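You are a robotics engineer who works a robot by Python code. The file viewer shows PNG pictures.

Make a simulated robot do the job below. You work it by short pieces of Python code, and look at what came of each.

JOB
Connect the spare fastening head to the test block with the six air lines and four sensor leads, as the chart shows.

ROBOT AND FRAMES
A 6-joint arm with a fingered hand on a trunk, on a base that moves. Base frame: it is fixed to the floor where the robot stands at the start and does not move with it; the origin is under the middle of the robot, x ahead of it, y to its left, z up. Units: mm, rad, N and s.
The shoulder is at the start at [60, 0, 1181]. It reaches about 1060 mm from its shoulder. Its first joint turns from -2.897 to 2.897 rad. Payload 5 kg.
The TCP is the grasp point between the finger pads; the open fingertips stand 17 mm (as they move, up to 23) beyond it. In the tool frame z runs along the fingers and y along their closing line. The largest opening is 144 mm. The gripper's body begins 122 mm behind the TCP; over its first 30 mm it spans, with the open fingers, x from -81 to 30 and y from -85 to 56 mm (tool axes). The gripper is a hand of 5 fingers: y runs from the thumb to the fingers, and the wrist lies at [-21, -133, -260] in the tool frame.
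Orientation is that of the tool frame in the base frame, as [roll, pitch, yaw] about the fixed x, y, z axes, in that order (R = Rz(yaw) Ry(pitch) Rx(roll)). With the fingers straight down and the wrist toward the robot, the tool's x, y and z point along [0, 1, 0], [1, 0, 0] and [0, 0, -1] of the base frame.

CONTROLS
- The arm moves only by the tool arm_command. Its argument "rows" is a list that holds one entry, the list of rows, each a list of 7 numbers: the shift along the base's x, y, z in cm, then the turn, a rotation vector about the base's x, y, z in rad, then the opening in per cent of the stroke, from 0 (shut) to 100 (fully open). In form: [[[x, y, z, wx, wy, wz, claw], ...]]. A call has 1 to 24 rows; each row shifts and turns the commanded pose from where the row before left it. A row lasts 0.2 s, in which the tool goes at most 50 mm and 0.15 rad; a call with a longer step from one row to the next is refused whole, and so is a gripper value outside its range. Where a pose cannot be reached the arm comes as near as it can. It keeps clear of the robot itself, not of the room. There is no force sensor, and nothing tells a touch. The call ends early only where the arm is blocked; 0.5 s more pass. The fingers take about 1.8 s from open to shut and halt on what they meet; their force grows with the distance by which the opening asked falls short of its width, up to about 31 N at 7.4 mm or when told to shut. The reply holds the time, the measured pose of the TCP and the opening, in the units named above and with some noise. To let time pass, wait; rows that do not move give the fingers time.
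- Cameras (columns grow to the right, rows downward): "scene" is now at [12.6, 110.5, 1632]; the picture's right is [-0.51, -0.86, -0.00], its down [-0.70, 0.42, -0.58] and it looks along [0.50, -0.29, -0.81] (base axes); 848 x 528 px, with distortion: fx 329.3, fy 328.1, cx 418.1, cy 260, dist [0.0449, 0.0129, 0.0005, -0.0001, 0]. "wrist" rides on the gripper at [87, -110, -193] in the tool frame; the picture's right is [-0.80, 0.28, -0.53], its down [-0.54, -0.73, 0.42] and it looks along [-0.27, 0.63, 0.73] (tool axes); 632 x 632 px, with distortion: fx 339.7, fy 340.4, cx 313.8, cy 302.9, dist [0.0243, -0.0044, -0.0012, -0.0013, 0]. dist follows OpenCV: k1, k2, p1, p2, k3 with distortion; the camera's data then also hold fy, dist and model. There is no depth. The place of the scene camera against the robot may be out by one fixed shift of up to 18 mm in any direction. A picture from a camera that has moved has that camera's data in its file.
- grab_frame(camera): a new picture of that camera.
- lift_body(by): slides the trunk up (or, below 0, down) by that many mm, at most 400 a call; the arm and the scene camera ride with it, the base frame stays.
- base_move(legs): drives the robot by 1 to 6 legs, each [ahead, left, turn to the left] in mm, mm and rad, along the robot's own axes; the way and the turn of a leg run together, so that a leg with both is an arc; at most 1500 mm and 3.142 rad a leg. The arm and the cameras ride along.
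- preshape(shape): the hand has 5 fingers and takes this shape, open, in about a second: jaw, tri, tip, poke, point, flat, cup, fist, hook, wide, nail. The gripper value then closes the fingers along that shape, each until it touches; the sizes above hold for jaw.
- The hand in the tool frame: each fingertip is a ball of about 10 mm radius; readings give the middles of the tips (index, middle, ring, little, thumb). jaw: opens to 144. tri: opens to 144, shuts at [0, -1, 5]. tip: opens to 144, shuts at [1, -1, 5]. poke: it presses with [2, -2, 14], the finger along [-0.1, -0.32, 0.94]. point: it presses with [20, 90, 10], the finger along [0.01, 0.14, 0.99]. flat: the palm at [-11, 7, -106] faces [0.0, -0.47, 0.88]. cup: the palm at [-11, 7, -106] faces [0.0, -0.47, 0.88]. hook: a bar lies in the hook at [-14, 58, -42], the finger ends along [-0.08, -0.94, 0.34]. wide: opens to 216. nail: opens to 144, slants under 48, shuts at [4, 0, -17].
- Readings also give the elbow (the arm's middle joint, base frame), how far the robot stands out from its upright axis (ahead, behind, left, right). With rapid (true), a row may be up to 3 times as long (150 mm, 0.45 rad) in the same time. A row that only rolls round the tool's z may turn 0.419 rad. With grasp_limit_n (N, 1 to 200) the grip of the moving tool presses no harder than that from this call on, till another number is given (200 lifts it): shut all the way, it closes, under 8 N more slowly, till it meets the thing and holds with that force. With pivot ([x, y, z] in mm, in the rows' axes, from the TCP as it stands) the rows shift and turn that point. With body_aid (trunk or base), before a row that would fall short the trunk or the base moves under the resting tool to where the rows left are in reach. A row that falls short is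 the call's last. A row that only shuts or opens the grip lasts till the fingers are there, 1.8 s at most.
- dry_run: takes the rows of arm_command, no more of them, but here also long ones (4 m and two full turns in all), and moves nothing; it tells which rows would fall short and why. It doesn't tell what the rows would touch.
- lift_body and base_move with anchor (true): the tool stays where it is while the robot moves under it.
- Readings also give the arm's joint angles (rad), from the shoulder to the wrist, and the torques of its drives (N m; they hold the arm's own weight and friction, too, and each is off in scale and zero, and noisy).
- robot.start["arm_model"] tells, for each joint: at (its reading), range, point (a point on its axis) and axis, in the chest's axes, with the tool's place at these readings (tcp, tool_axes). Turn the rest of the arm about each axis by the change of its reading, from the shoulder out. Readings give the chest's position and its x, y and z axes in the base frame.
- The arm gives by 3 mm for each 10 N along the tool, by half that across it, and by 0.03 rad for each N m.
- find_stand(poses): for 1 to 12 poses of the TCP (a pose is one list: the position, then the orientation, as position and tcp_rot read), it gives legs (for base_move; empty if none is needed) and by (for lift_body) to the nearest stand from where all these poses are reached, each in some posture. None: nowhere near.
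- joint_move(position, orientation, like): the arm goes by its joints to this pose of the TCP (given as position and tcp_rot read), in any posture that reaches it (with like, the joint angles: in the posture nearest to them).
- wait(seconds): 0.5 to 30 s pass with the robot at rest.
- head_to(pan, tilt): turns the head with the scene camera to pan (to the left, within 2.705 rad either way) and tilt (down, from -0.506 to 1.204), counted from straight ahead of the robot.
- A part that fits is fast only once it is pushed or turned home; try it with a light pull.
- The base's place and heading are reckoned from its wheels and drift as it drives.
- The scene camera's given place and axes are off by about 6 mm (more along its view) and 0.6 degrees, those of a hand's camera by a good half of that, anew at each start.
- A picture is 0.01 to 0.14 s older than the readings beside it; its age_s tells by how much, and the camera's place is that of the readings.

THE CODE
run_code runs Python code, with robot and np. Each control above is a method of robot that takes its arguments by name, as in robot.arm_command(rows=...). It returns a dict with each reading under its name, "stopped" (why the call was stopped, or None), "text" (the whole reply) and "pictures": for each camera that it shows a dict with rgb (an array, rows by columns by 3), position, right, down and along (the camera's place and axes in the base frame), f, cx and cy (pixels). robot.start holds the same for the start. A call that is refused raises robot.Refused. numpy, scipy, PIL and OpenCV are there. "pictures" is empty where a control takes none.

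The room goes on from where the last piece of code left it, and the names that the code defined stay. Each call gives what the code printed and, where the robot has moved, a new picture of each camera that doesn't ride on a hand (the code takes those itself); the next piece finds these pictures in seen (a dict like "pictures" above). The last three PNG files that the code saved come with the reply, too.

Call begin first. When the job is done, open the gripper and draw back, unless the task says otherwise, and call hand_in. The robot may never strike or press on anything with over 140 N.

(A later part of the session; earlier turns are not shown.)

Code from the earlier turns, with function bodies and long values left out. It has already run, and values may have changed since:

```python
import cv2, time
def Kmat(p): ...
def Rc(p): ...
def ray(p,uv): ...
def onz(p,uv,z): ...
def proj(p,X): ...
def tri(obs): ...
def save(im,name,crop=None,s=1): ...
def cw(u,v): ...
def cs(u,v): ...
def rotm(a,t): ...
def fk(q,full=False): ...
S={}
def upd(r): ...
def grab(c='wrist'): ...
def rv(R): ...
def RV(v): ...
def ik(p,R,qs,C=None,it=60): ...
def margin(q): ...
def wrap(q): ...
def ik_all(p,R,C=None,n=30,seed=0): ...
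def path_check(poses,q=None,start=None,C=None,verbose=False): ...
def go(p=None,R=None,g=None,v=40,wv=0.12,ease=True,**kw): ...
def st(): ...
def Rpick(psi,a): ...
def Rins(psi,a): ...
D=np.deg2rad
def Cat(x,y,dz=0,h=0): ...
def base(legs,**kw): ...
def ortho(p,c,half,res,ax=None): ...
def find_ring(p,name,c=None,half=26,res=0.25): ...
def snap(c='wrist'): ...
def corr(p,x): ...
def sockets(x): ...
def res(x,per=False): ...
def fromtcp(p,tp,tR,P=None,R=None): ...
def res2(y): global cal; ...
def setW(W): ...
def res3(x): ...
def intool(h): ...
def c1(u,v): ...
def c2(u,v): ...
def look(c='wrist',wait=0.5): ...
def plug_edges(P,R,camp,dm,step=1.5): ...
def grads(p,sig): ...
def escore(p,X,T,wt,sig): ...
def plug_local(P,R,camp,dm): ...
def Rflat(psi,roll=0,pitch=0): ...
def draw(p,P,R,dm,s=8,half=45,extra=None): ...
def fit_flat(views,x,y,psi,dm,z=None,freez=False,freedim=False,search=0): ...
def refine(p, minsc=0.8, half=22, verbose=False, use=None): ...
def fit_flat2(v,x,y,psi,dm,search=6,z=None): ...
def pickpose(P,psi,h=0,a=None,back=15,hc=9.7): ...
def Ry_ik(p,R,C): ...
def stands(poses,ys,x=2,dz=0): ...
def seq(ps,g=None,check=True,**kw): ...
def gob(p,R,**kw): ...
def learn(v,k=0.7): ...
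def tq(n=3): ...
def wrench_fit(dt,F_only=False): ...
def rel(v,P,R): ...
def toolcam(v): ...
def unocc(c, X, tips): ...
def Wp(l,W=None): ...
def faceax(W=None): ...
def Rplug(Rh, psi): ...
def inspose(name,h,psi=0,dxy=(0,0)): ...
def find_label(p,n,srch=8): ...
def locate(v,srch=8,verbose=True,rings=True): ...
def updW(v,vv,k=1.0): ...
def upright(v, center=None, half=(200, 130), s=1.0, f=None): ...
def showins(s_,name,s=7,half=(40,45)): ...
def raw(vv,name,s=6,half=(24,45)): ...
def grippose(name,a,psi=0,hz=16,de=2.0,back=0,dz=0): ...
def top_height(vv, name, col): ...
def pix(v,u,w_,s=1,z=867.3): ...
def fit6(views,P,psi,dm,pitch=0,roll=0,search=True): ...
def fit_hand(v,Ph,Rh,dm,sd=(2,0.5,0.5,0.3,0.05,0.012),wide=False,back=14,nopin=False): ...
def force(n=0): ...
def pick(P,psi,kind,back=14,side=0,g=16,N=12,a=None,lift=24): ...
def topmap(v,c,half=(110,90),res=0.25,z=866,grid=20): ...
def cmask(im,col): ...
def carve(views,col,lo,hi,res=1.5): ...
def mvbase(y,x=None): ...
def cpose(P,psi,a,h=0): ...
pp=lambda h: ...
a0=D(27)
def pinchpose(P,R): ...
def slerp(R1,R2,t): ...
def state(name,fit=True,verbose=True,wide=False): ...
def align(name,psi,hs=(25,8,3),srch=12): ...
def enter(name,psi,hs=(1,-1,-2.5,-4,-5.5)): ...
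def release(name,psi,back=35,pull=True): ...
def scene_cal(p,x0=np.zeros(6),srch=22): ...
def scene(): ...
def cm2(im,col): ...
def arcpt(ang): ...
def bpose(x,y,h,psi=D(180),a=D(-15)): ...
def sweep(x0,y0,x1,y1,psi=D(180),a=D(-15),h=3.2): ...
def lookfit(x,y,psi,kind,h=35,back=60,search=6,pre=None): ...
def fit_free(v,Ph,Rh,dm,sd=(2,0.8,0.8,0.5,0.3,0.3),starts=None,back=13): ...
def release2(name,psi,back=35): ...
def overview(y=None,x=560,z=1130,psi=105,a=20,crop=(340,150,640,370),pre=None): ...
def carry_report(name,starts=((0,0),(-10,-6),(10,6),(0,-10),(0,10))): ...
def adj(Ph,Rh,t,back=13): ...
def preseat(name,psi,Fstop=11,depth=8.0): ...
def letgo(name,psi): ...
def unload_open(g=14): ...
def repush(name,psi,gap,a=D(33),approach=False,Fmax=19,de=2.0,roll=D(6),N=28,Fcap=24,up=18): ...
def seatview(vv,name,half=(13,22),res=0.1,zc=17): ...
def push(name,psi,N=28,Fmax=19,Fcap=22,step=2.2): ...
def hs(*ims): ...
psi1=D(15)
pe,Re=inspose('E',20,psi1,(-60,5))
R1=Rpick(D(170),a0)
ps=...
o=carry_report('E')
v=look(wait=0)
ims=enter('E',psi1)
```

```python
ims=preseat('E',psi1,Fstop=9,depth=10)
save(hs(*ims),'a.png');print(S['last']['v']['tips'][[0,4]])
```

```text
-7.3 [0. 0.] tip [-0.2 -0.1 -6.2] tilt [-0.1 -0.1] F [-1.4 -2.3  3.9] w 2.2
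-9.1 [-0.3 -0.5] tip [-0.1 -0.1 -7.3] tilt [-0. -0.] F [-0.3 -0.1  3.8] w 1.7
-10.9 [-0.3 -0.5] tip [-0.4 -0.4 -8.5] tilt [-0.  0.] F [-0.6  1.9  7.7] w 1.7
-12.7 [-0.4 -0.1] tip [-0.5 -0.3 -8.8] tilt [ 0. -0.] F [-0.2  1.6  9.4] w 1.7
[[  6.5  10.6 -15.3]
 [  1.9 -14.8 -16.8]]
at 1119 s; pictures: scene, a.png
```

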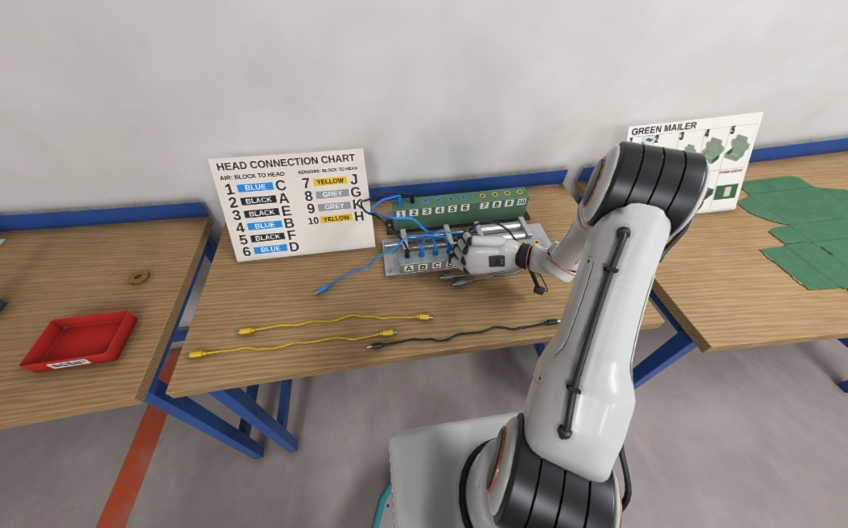

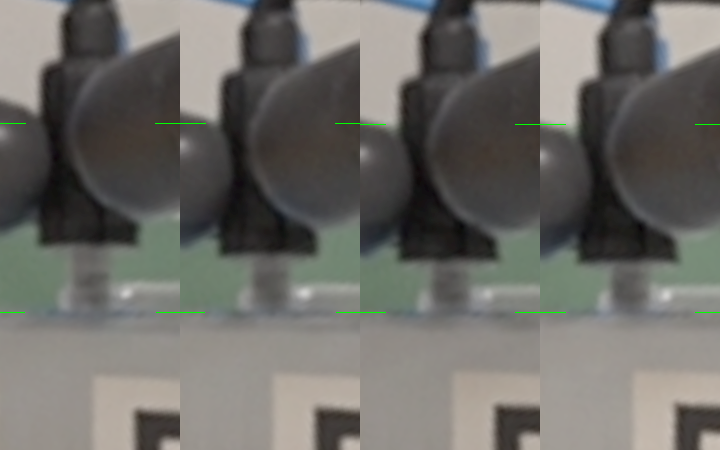

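```python
i0=letgo('E',psi1)
ims=repush('E',psi1,6.6)
save(hs(*(i0+ims)[:10]),'a.png')
```

```text
-2.2 [0. 0.] [-0.5  0.5 -1. ] [-1.  2.  5.] 2.6 -0.7
-4.4 [ 0.3 -0.4] [-0.4  0.4 -1.4] [-2.8  3.6 10.1] 2.6 -1.2
-6.6 [ 0.6 -0.6] [-0.5  0.3 -2. ] [-2.9  4.8 11.9] 3.1 -2.8
-8.8 [ 1.  -0.9] [-0.4  0.3 -3.2] [-5.   5.4 16.1] 3.2 -2.8
-11.0 [ 1.3 -1.1] [-0.6  0.2 -4.2] [-5.4  6.3 18.7] 3.3 -2.8
-13.2 [ 1.6 -1.1] [-0.8 -0.  -8.2] [-5.   7.1 13.5] 3.5 -2.8
-15.4 [ 2.2 -1.1] [-0.7  0.  -8.4] [-6.3  7.1 18.9] 3.8 -2.8
-17.6 [ 2.5 -1.1] [-0.7 -0.  -9. ] [-7.5  7.  24. ] 3.5 -2.8
at 1135 s; pictures: scene, a.png
```

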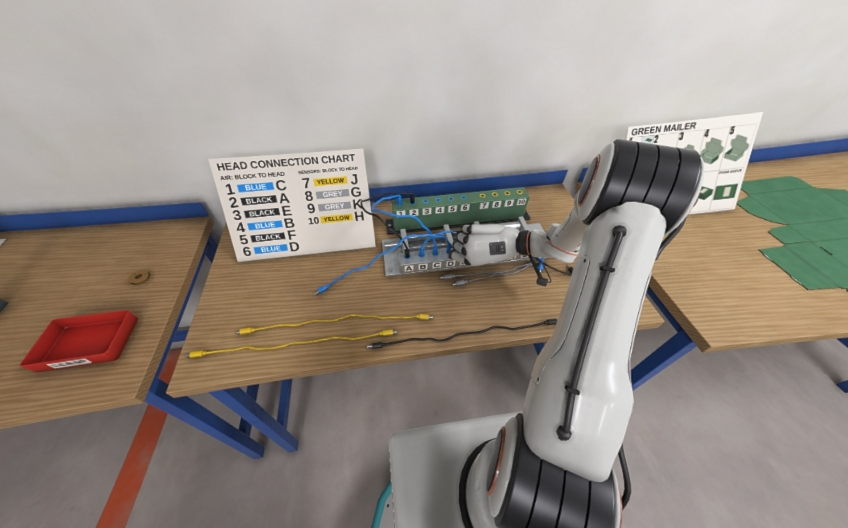

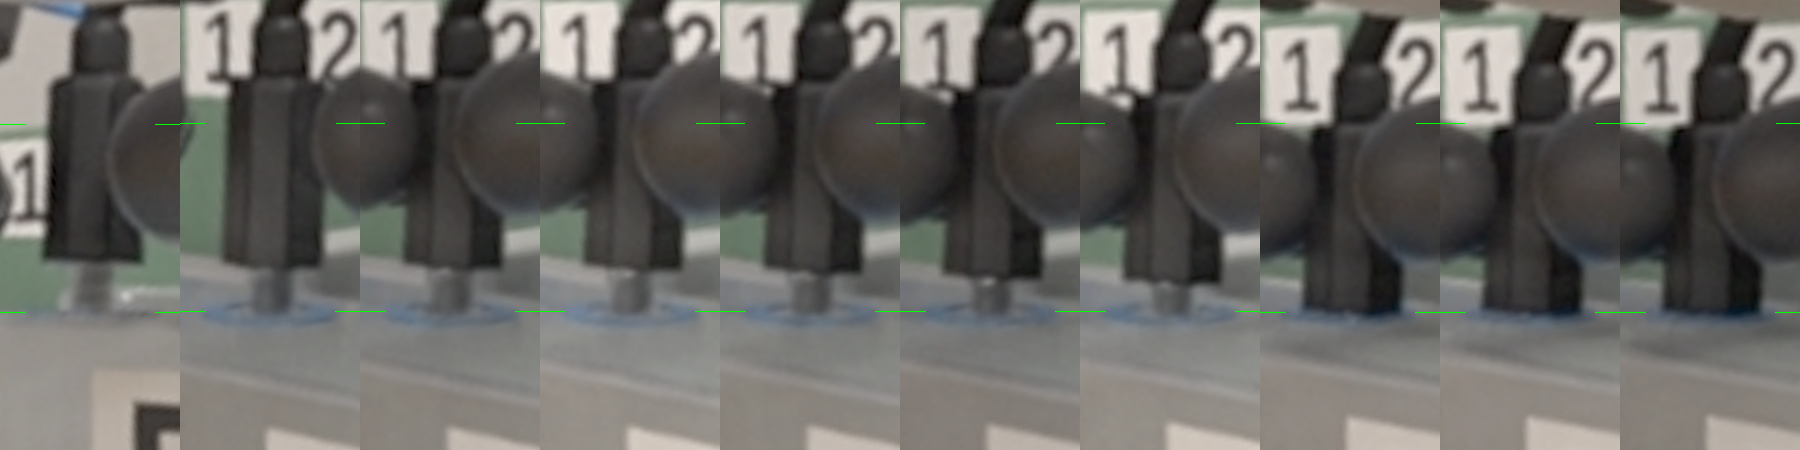

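```python
r=S['rp'];r['dxy']=r['dxy']*0.2;p,R=r['gp'](dz=r['dz']+1);gob(p+[*r['dxy'],0],R,v=4);upd(robot.wait(seconds=0.5));print(force());r['dz']+=1;r['F']=force()[2]
ims=release2('E',psi1,back=14)
v=look();vv=locate(v,5);updW(v,vv);vv=locate(v,4,False)
e=np.array([np.cos(psi1),np.sin(psi1),0])
seq([(S['pc']-e*86+[0,0,10],S['Rc']),(S['pc']-e*120+[0,-30,110],S['Rc'])],v=20)
v2=look()
save(hs(*[seatview(vv,n) for n in 'DE'],ims[0],upright(v2,s=1.0,half=(260,220))[0]),'a.png')
mvbase(-560)
v,sc=overview(y=-820,x=520,z=1130,crop=(200,150,620,400))
save(topmap(v,(580,-650),half=(230,200),res=0.5),'t.png')
```

```text
[-4.608  6.137 21.589]
 unload -10.6 7.1; unload -7.9 1.9; unload -6.7 -0.4; unload -5.9 -3.3;
 loc 5 6 A B C D E F G [-0.81  -0.949 -0.084  0.869  0.161 -0.305] res 0.10
[-4.7, -563.1, 0.007]
at 1154 s; pictures: scene, a.png, w.png, t.png
```

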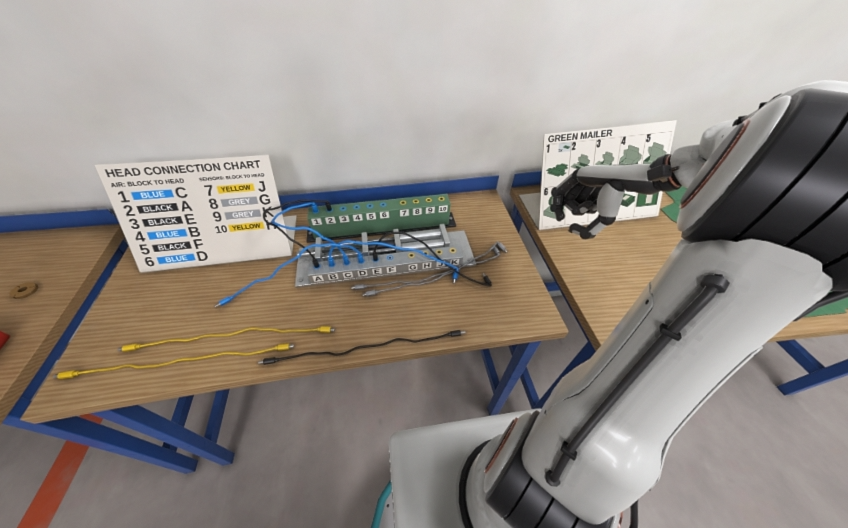

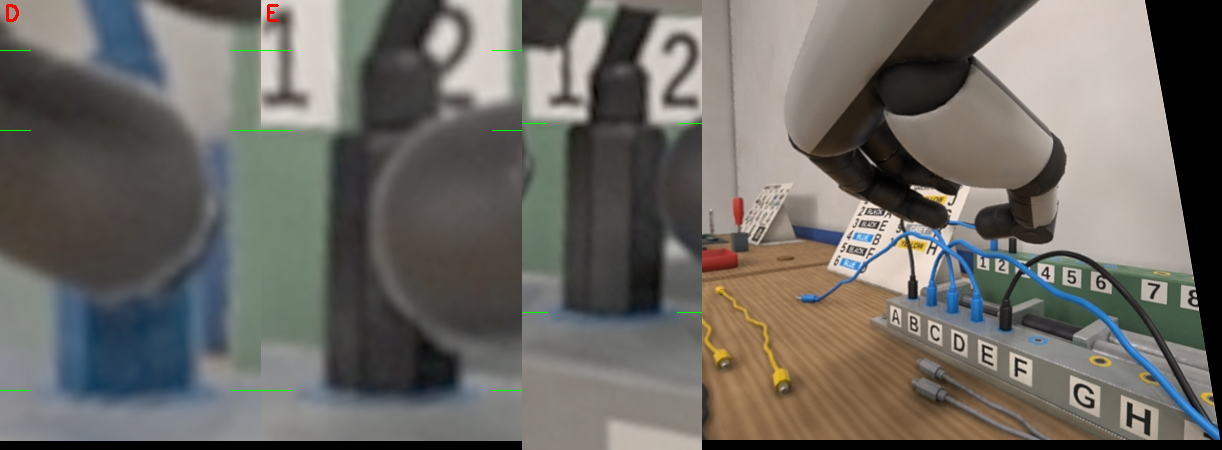

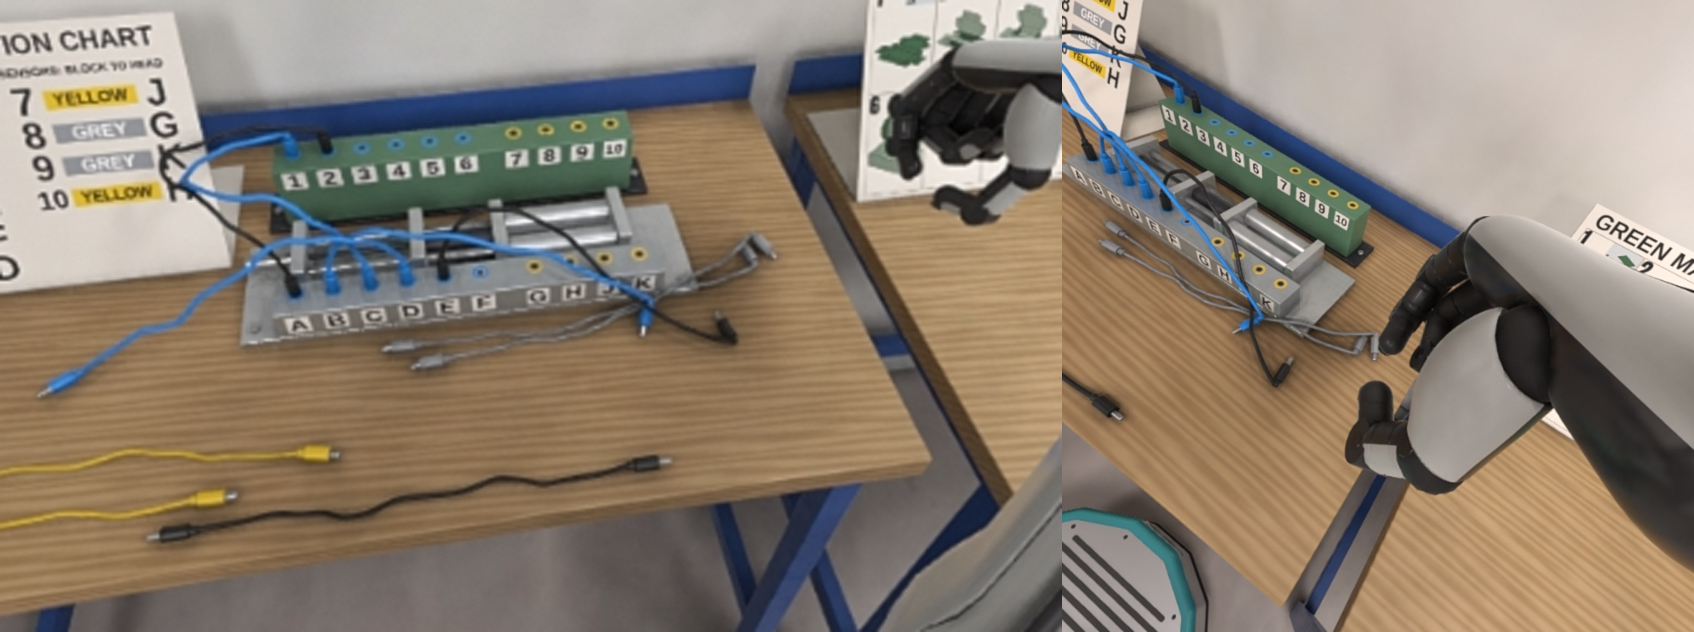

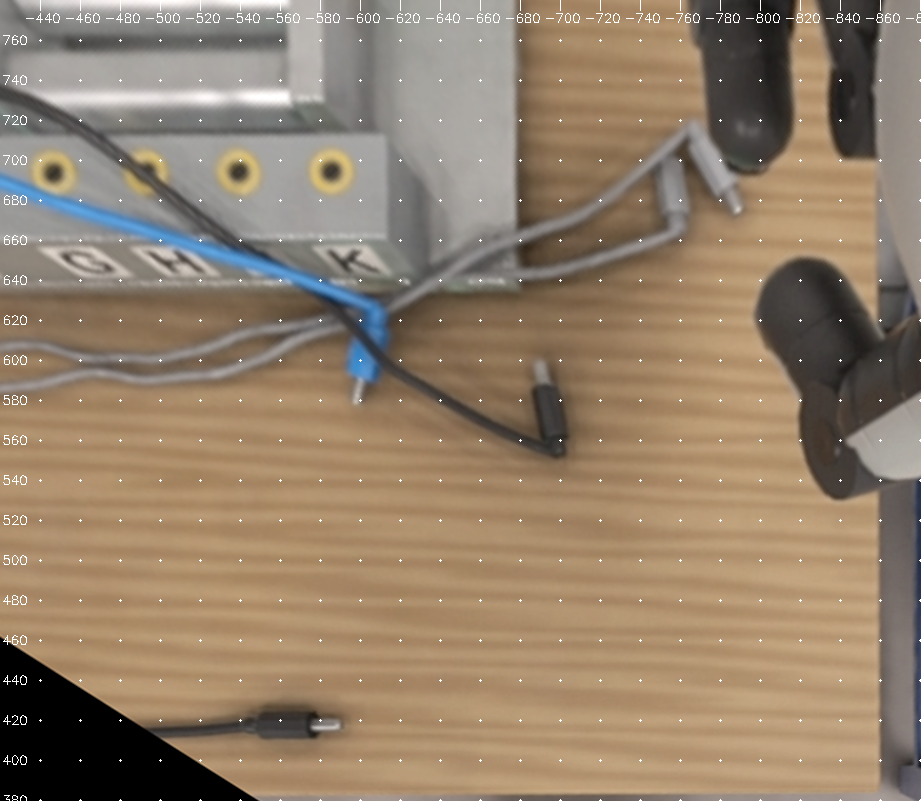

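```python
V=[v,sc]
seq([pinchpose([560,-730,1040],Rpick(D(120),D(10)))],v=30);va=look();vv=locate(va,10)
if vv: updW(va,vv)
seq([pinchpose([500,-640,1000],Rpick(D(170),D(-35)))],v=30);vb=look()
save(hs(upright(va,(610,-600,880),half=(170,130),s=2.6)[0],upright(vb,(610,-600,880),half=(170,130),s=2.6)[0]),'w.png')
```

```text
 loc 1 2 3 4 r4 5 r5 6 r6 7 r7 8 r8 9 r9 10 r10 G H rJ rK [ 1.375  3.687  0.62   0.855 -1.047 -1.456] res 0.07
at 1161 s; pictures: scene, w.png
```

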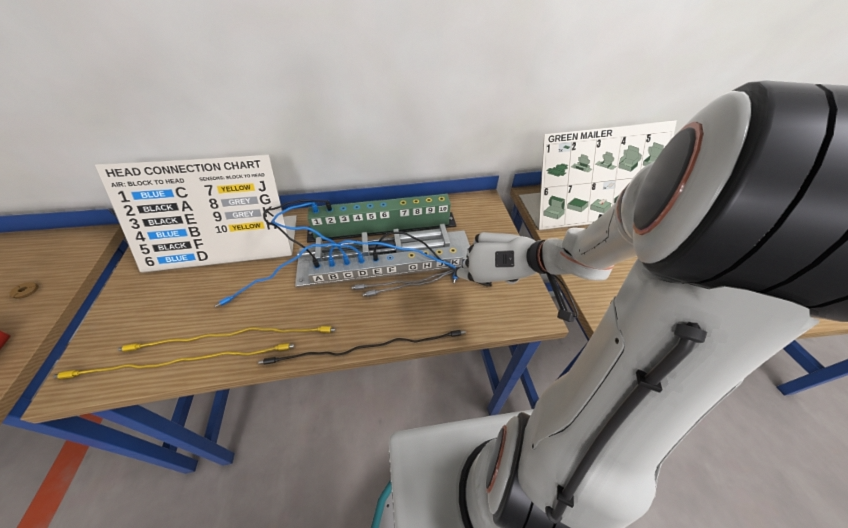

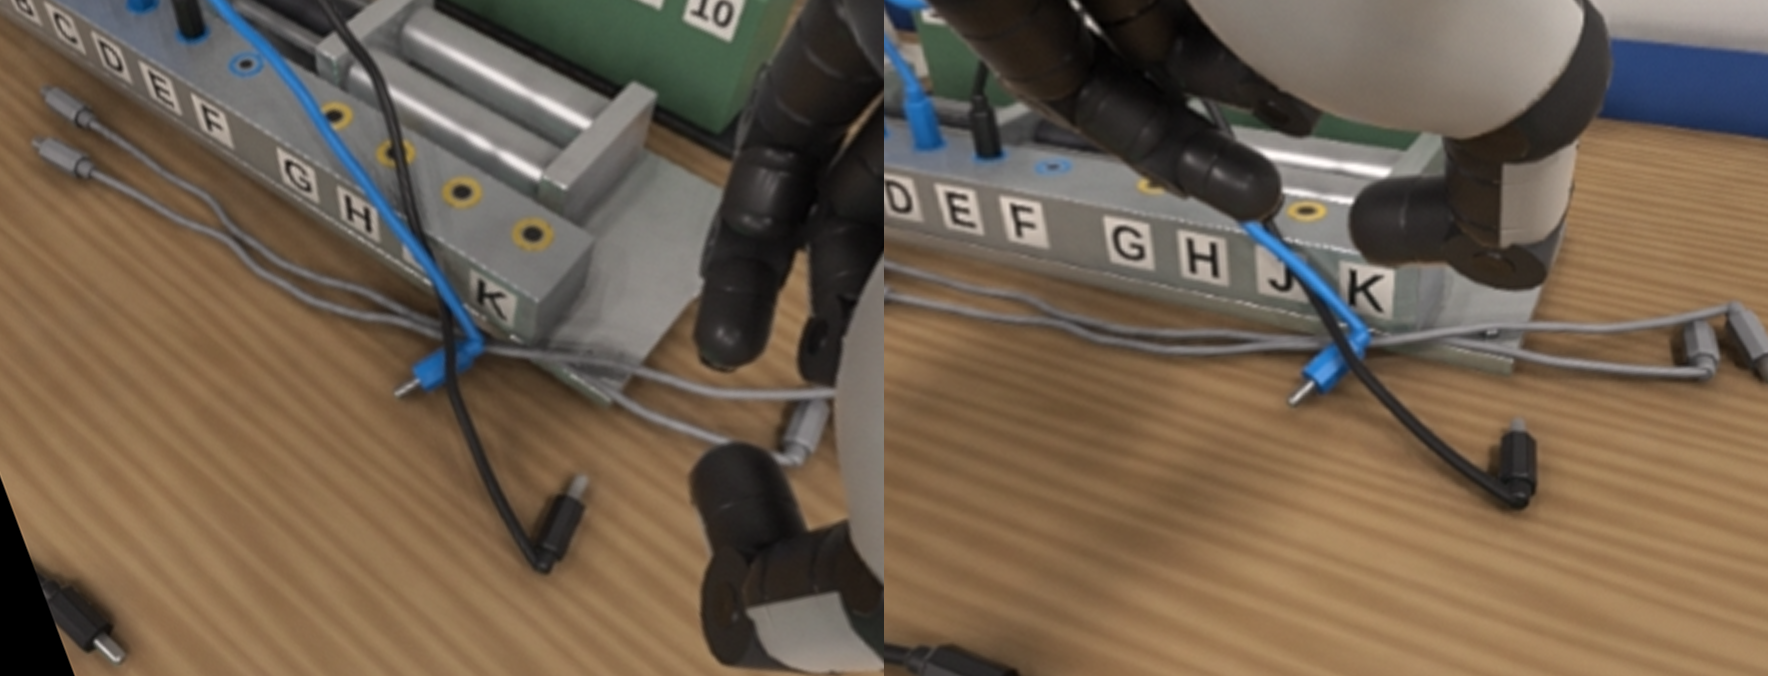

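```python
seq([pinchpose([470,-720,1060],Rpick(D(150),D(-30)))],v=30);vc=look()
def prof(g,axis=1,step=15):
    for y in np.arange(g[:,axis].max(),g[:,axis].min(),-step):
        k=g[np.abs(g[:,axis]-y)<1.2]
        if len(k): print(round(y),np.median(k,0).round(0),k.min(0).round(0)[[0,2]],k.max(0).round(0)[[0,2]],len(k))
g=carve([v,va,vc],'blue',(560,-650,862),(740,-390,1040),1.5);prof(g)
save(vc,'w.png')
```

```text
-390 [ 630. -390. 1002.] [594. 888.] [ 694. 1039.] 161
-406 [ 638. -406. 1003.] [588. 902.] [ 676. 1039.] 155
-420 [ 642. -420.  990.] [582. 904.] [ 678. 1032.] 165
-436 [ 614. -436. 1002.] [588. 919.] [ 659. 1027.] 163
-450 [ 634. -450.  984.] [587. 962.] [ 648. 1028.] 119
-466 [ 635. -466.  974.] [590. 966.] [ 642. 1020.] 56
-480 [ 634. -480.  973.] [617. 956.] [644. 984.] 75
-496 [ 629. -496.  970.] [610. 955.] [638. 991.] 69
-510 [ 629. -510.  958.] [620. 946.] [635. 976.] 56
-526 [ 628. -526.  943.] [620. 930.] [636. 956.] 51
-540 [ 628. -540.  932.] [618. 918.] [636. 949.] 66
-556 [ 628. -556.  920.] [620. 907.] [635. 934.] 59
-570 [ 624. -570.  914.] [617. 895.] [636. 928.] 68
-586 [ 624. -586.  901.] [616. 886.] [634. 918.] 77
-600 [ 608. -600.  874.] [590. 862.] [634. 913.] 212
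-616 [ 606. -616.  888.] [578. 870.] [622. 904.] 307
-630 [ 569. -630.  928.] [566. 922.] [575. 936.] 27
at 1163 s; pictures: scene, w.png
```

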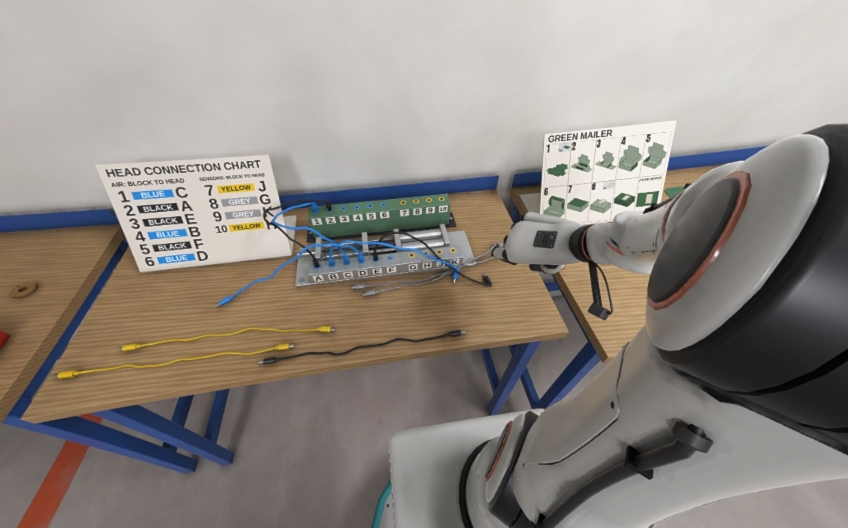

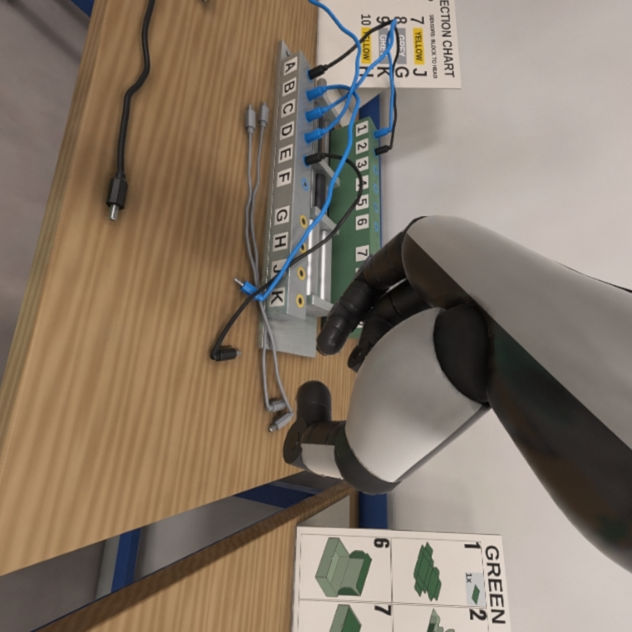

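```python
seq([pinchpose([480,-560,1080],Rpick(D(215),D(-35))),pinchpose([500,-440,1080],Rpick(D(235),D(-40)))],v=30);vd=look()
g=carve([v,va,vc,vd],'blue',(560,-650,862),(740,-390,1040),1.5);prof(g)
print();g2=carve([v,va,vc,vd],'black',(540,-720,862),(740,-390,1040),1.5);prof(g2)
save(vd,'w.png')
```

```text
-390 [ 646. -390.  997.] [596. 914.] [ 664. 1039.] 105
-406 [ 642. -406.  996.] [594. 902.] [ 676. 1027.] 110
-420 [ 642. -420.  988.] [586. 904.] [ 676. 1030.] 140
-436 [ 634. -436.  994.] [588. 919.] [ 659. 1027.] 145
-450 [ 633. -450.  985.] [587. 962.] [ 648. 1028.] 114
-466 [ 635. -466.  974.] [590. 966.] [ 642. 1020.] 53
-480 [ 634. -480.  972.] [624. 956.] [644. 984.] 62
-496 [ 630. -496.  968.] [622. 955.] [638. 984.] 59
-510 [ 629. -510.  958.] [620. 946.] [635. 976.] 53
-526 [ 628. -526.  946.] [620. 938.] [632. 956.] 39

code52:12: RuntimeWarning: invalid value encountered in cast
  u=np.round(n[:,0]*v['f']+v['cx']).astype(int);w=np.round(n[:,1]*v['fy']+v['cy']).astype(int);ok=(u>=0)&(w>=0)&(u<m.shape[1])&(w<m.shape[0])&(c[:,2]>0)
-392 [ 711. -392.  918.] [650. 883.] [740. 980.] 630
-406 [ 711. -406.  919.] [640. 884.] [740. 992.] 541
-422 [ 700. -422.  938.] [633. 894.] [ 728. 1004.] 394
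-436 [ 686. -436.  954.] [626. 912.] [ 712. 1009.] 269
-452 [ 678. -452.  956.] [616. 920.] [ 692. 1016.] 200
-466 [ 670. -466.  958.] [658. 937.] [682. 974.] 88
-482 [ 647. -482. 1009.] [600. 961.] [ 652. 1028.] 26
-496 [ 640. -496. 1006.] [592. 978.] [ 646. 1036.] 24
-512 [ 632. -512. 1002.] [614. 996.] [ 636. 1021.] 17
-692 [ 574. -692.  868.] [568. 862.] [579. 876.] 22
at 1168 s; pictures: scene, w.png
```

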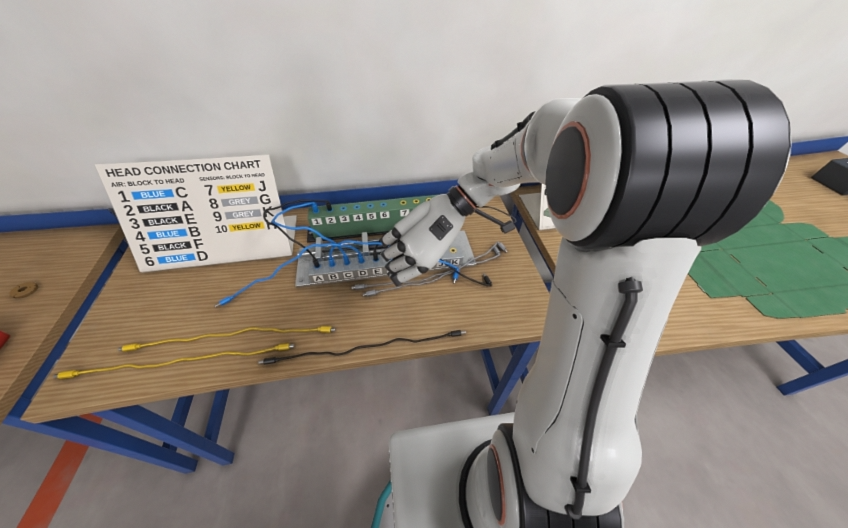

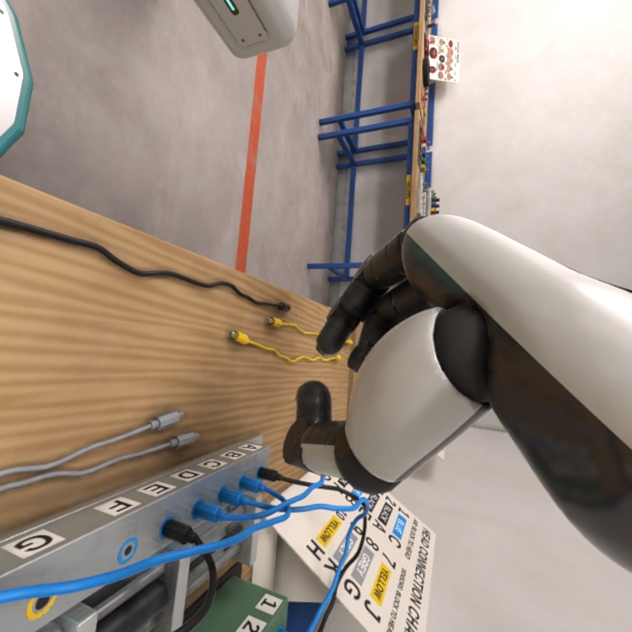

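```python
Pc=np.array([630,-500,963.]);psc=D(100);ac=D(25)
stands([cpose(Pc,psc,ac,0),cpose(Pc,psc,ac,80),cpose([500,-490,1040],D(90),ac),cpose([520,-490,940],D(90),ac)],[-560,-480,-400])
```

```text
-560 [(0.52, 67), (0.54, 75), (0.06, 55), (0.1, 58)] [ 0.173  0.262  0.     2.469 -0.987 -0.583  1.359]
-480 [(0.59, 80), (0.61, 90), (0.13, 75), (0.16, 68)] [ 0.399  0.303  0.     2.402 -1.253 -0.678  1.485]
-400 [(0.7, 92), (0.72, 102), (0.24, 94), (0.28, 80)] [ 0.589  0.37   0.     2.288 -1.465 -0.776  1.595]
at 1168 s; pictures: none, as the robot has not moved
```

```python
seq([pinchpose([500,-560,1120],Rpick(D(170),D(0)))],v=30);mvbase(-470)
seq([cpose([590,-560,963],psc,ac,130)],v=30);ve=look();vv=locate(ve,12);W0=S['W'].copy()
if vv: updW(ve,vv)
print(S['W']-W0)
Pc=Pc+np.r_[(S['W']-W0)[:2],0]
seq([cpose(Pc,psc,ac,60)],v=20);vf=look();learn(vf,1)
gob(*cpose(Pc,psc,ac,28),v=10);vg=look()
g=carve([ve,vf],'blue',(590,-600,900),(700,-420,1020),1.5);prof(g)
def mark(v,X,s=3,half=(130,100),c=None):
    im,pr=upright(v,c,half=half,s=s)
    for u in pr(np.array(X)): cv2.circle(im,tuple(np.round(u).astype(int)),4,(255,0,0),1)
    return im
save(hs(mark(vf,[Pc]),mark(vg,[Pc])),'w.png')
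```

```text
[3.9, -466.5, -0.001]
 loc 1 2 3 r3 4 r4 5 r5 6 r6 7 r7 [-0.154  0.426 -0.168 -0.484  0.318  0.034] res 0.07
[ 0.166 -0.428  0.    -0.   ]
-422 [ 656. -422.  951.] [616. 900.] [ 682. 1018.] 487
-436 [ 650. -436.  956.] [624. 900.] [ 677. 1018.] 408
-452 [ 648. -452.  954.] [617. 900.] [ 674. 1018.] 371
-466 [ 646. -466.  954.] [616. 900.] [ 671. 1018.] 369
-482 [ 640. -482.  958.] [612. 900.] [ 664. 1018.] 328
at 1181 s; pictures: scene, w.png
```

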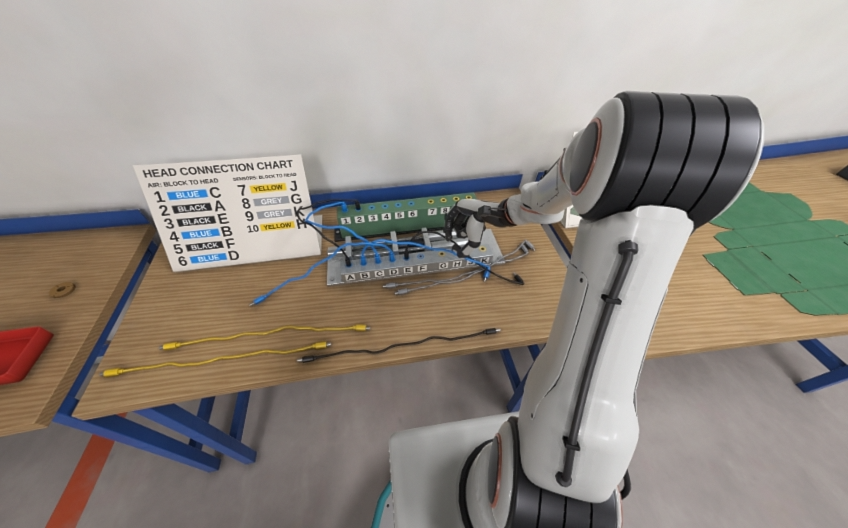

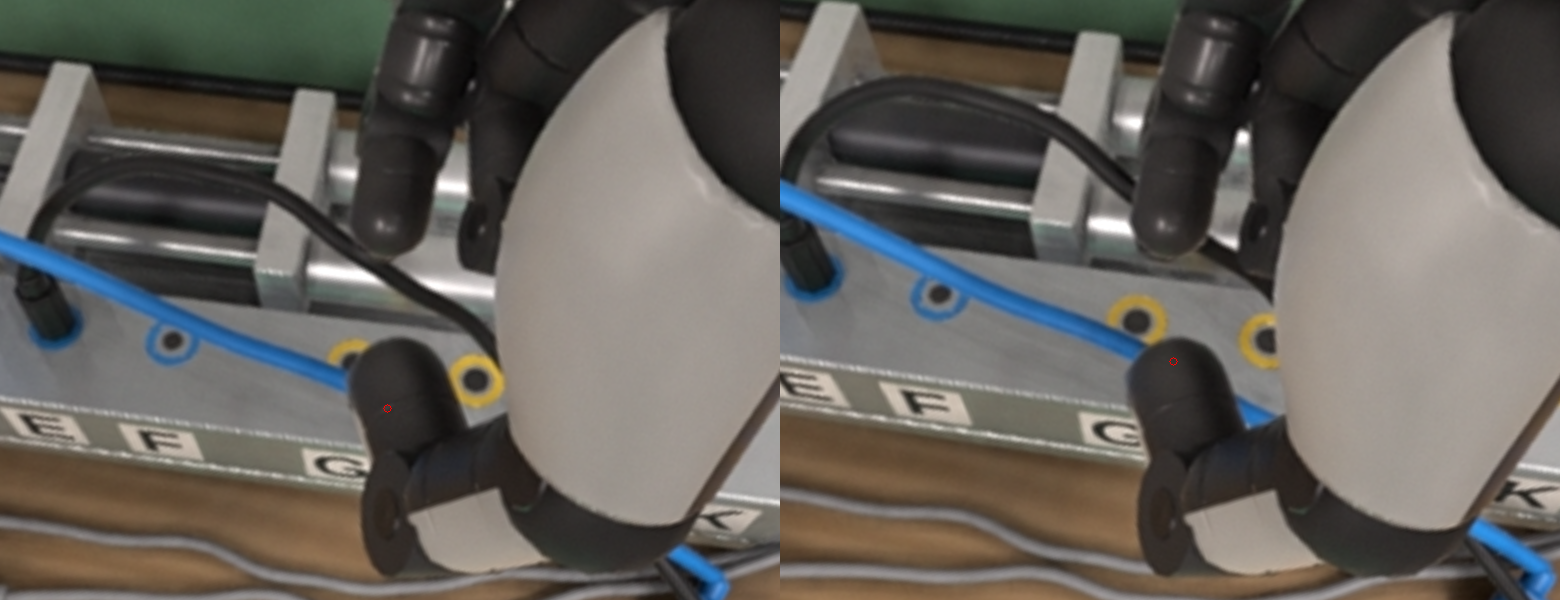

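```python
g=carve([vc,va,ve,vf],'blue',(590,-600,900),(700,-420,1020),1.0);prof(g,step=10)
k=g[np.abs(g[:,1]+482)<1.5];m=np.median(k,0);print(m)
Pc=m+np.array([-3,-15,-7.]);print(Pc)
gob(*cpose(Pc,psc,ac,14),v=6);gob(*cpose(Pc,psc,ac,0),v=5);vh=look();save(mark(vh,[Pc],s=4),'w.png')
```

```text
-421 [ 646. -421.  982.] [614. 905.] [ 678. 1010.] 440
-431 [ 643. -431.  982.] [634. 913.] [667. 997.] 419
-441 [ 641. -441.  979.] [633. 964.] [650. 993.] 387
-451 [ 640. -451.  974.] [630. 963.] [648. 990.] 323
-461 [ 639. -461.  972.] [631. 963.] [646. 983.] 269
-471 [ 636. -471.  972.] [630. 960.] [645. 981.] 285
-481 [ 635. -481.  970.] [628. 956.] [644. 981.] 359
[ 635. -482.  970.]
[ 632. -497.  963.]
at 1184 s; pictures: scene, w.png
```

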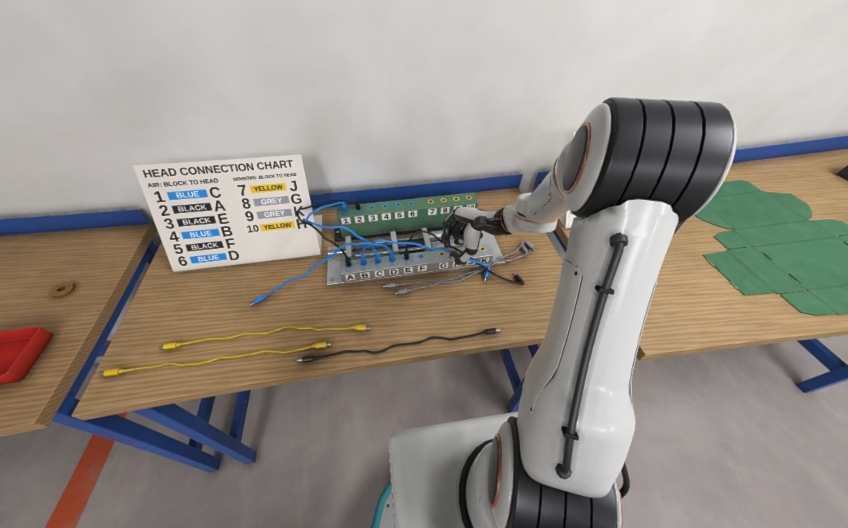

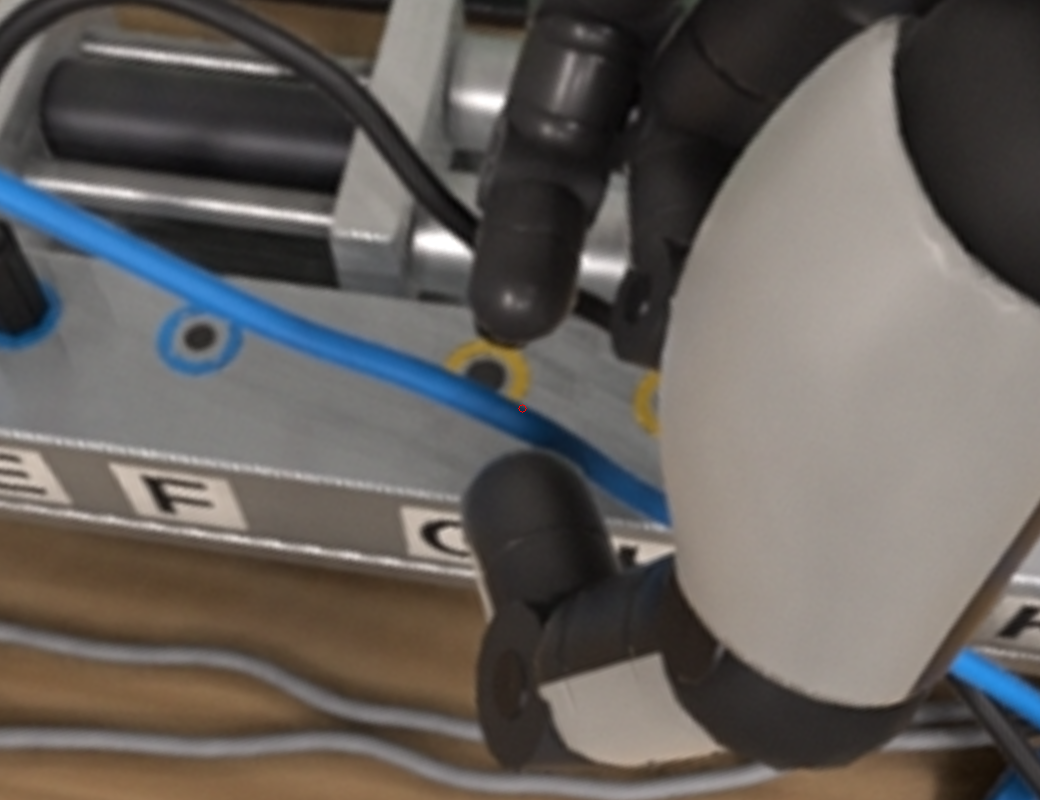

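```python
gob(*cpose(Pc+[-2,0,0],psc,ac,-12),v=5);go(g=0,grasp_limit_n=5);v1=look();print(S['w'])
gob(*cpose(Pc+[0,5,0],psc,ac,40),v=8);gob(*cpose(Pc+[-8,10,0],psc,ac,85),v=8);v2=look();sc=scene()
save(hs(mark(v1,[Pc],s=2.4,half=(130,130)),v2['rgb'],cv2.resize(sc['rgb'][170:330,380:580],None,fx=3,fy=3,interpolation=cv2.INTER_CUBIC)),'w.png')
```

```text
0.0
at 1192 s; pictures: scene, w.png
```

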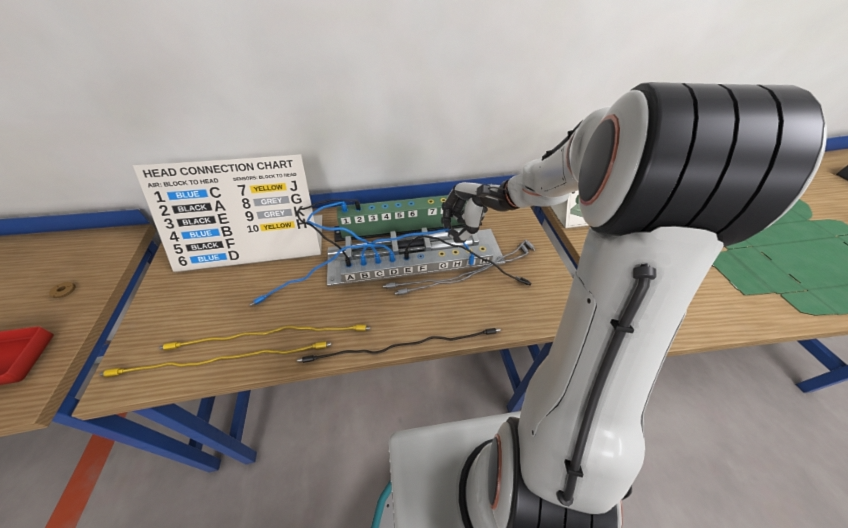

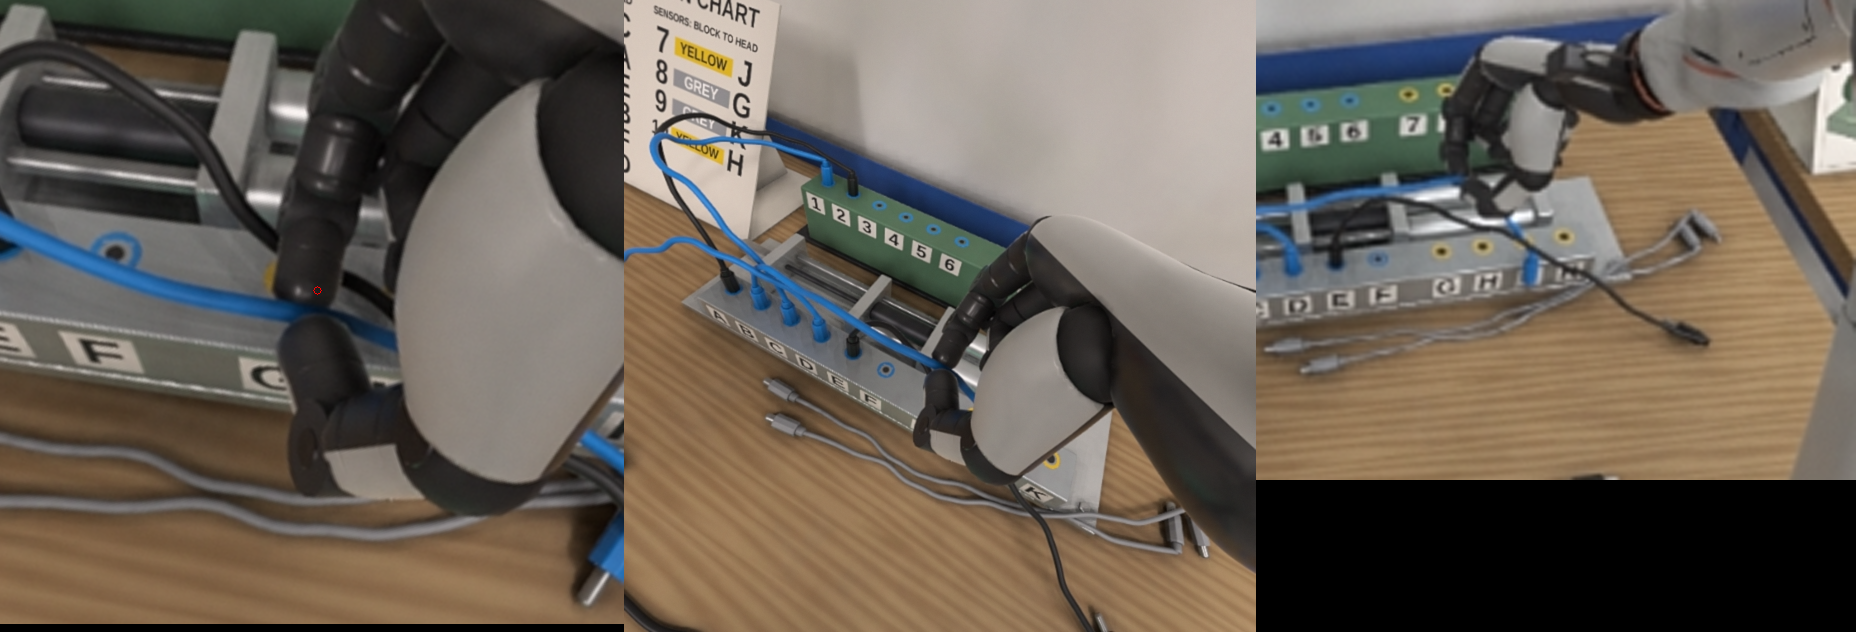

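```python
c0=cv2.resize(sc['rgb'][200:300,420:540],None,fx=6,fy=6,interpolation=cv2.INTER_CUBIC)
gob(*cpose([622,-460,1115],psc,ac,0),v=8);v2=look();sc=scene()
save(hs(c0,cv2.resize(sc['rgb'][200:300,420:540],None,fx=6,fy=6,interpolation=cv2.INTER_CUBIC)),'a.png');save(v2,'w.png')
```

```text
at 1197 s; pictures: scene, a.png, w.png
```

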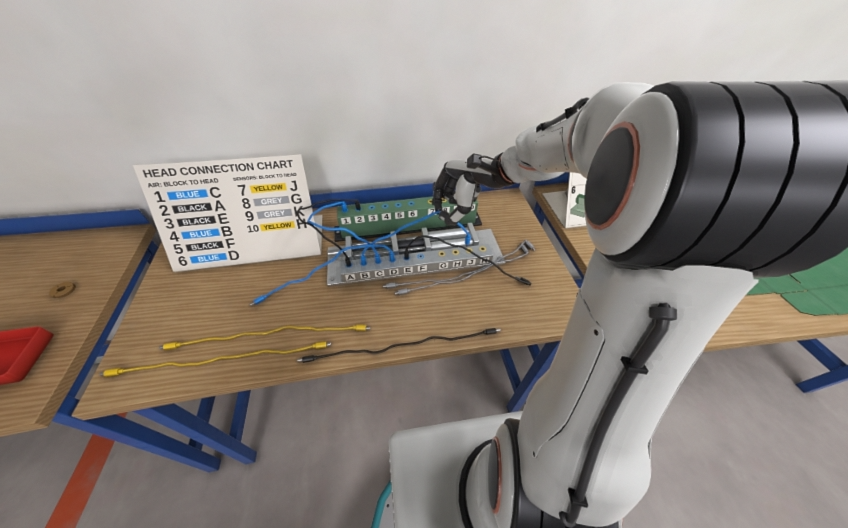

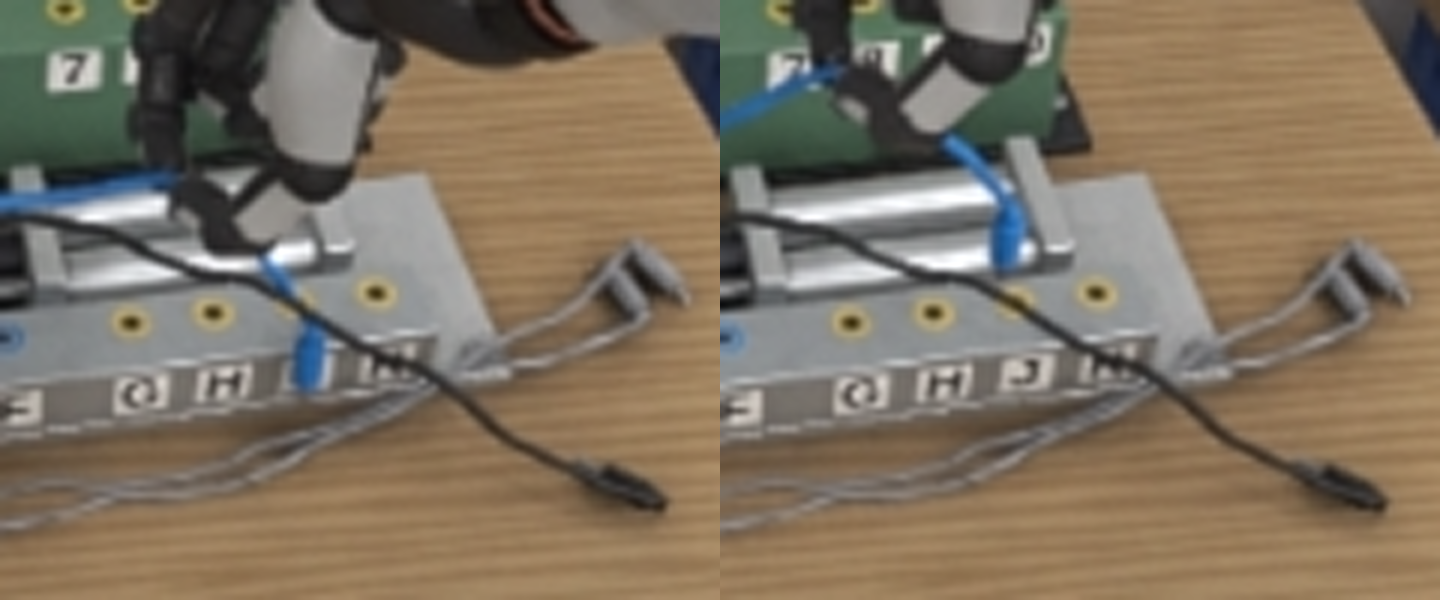

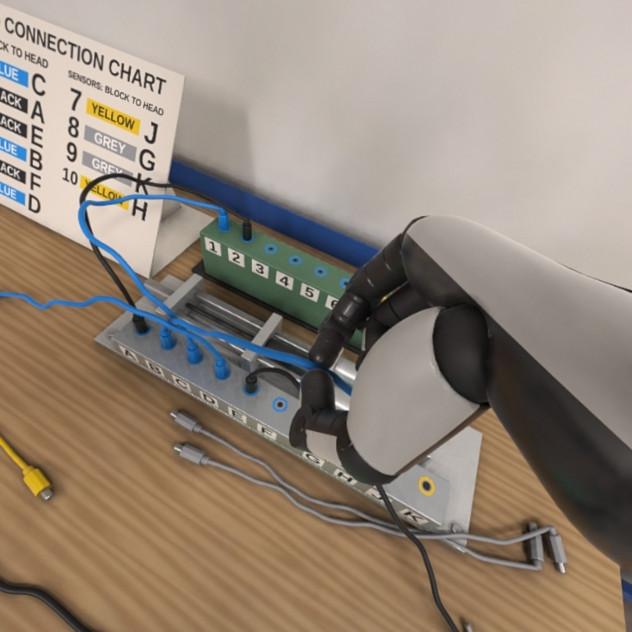

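```python
gob(*cpose([530,-440,1100],D(90),ac,0),v=10);gob(*cpose([535,-495,1000],D(88),ac,0),v=10);v2=look();sc=scene()
save(hs(v2['rgb'],cv2.resize(sc['rgb'][190:350,380:580],None,fx=4,fy=4,interpolation=cv2.INTER_CUBIC)),'w.png')
```

```text
at 1204 s; pictures: scene, w.png
```

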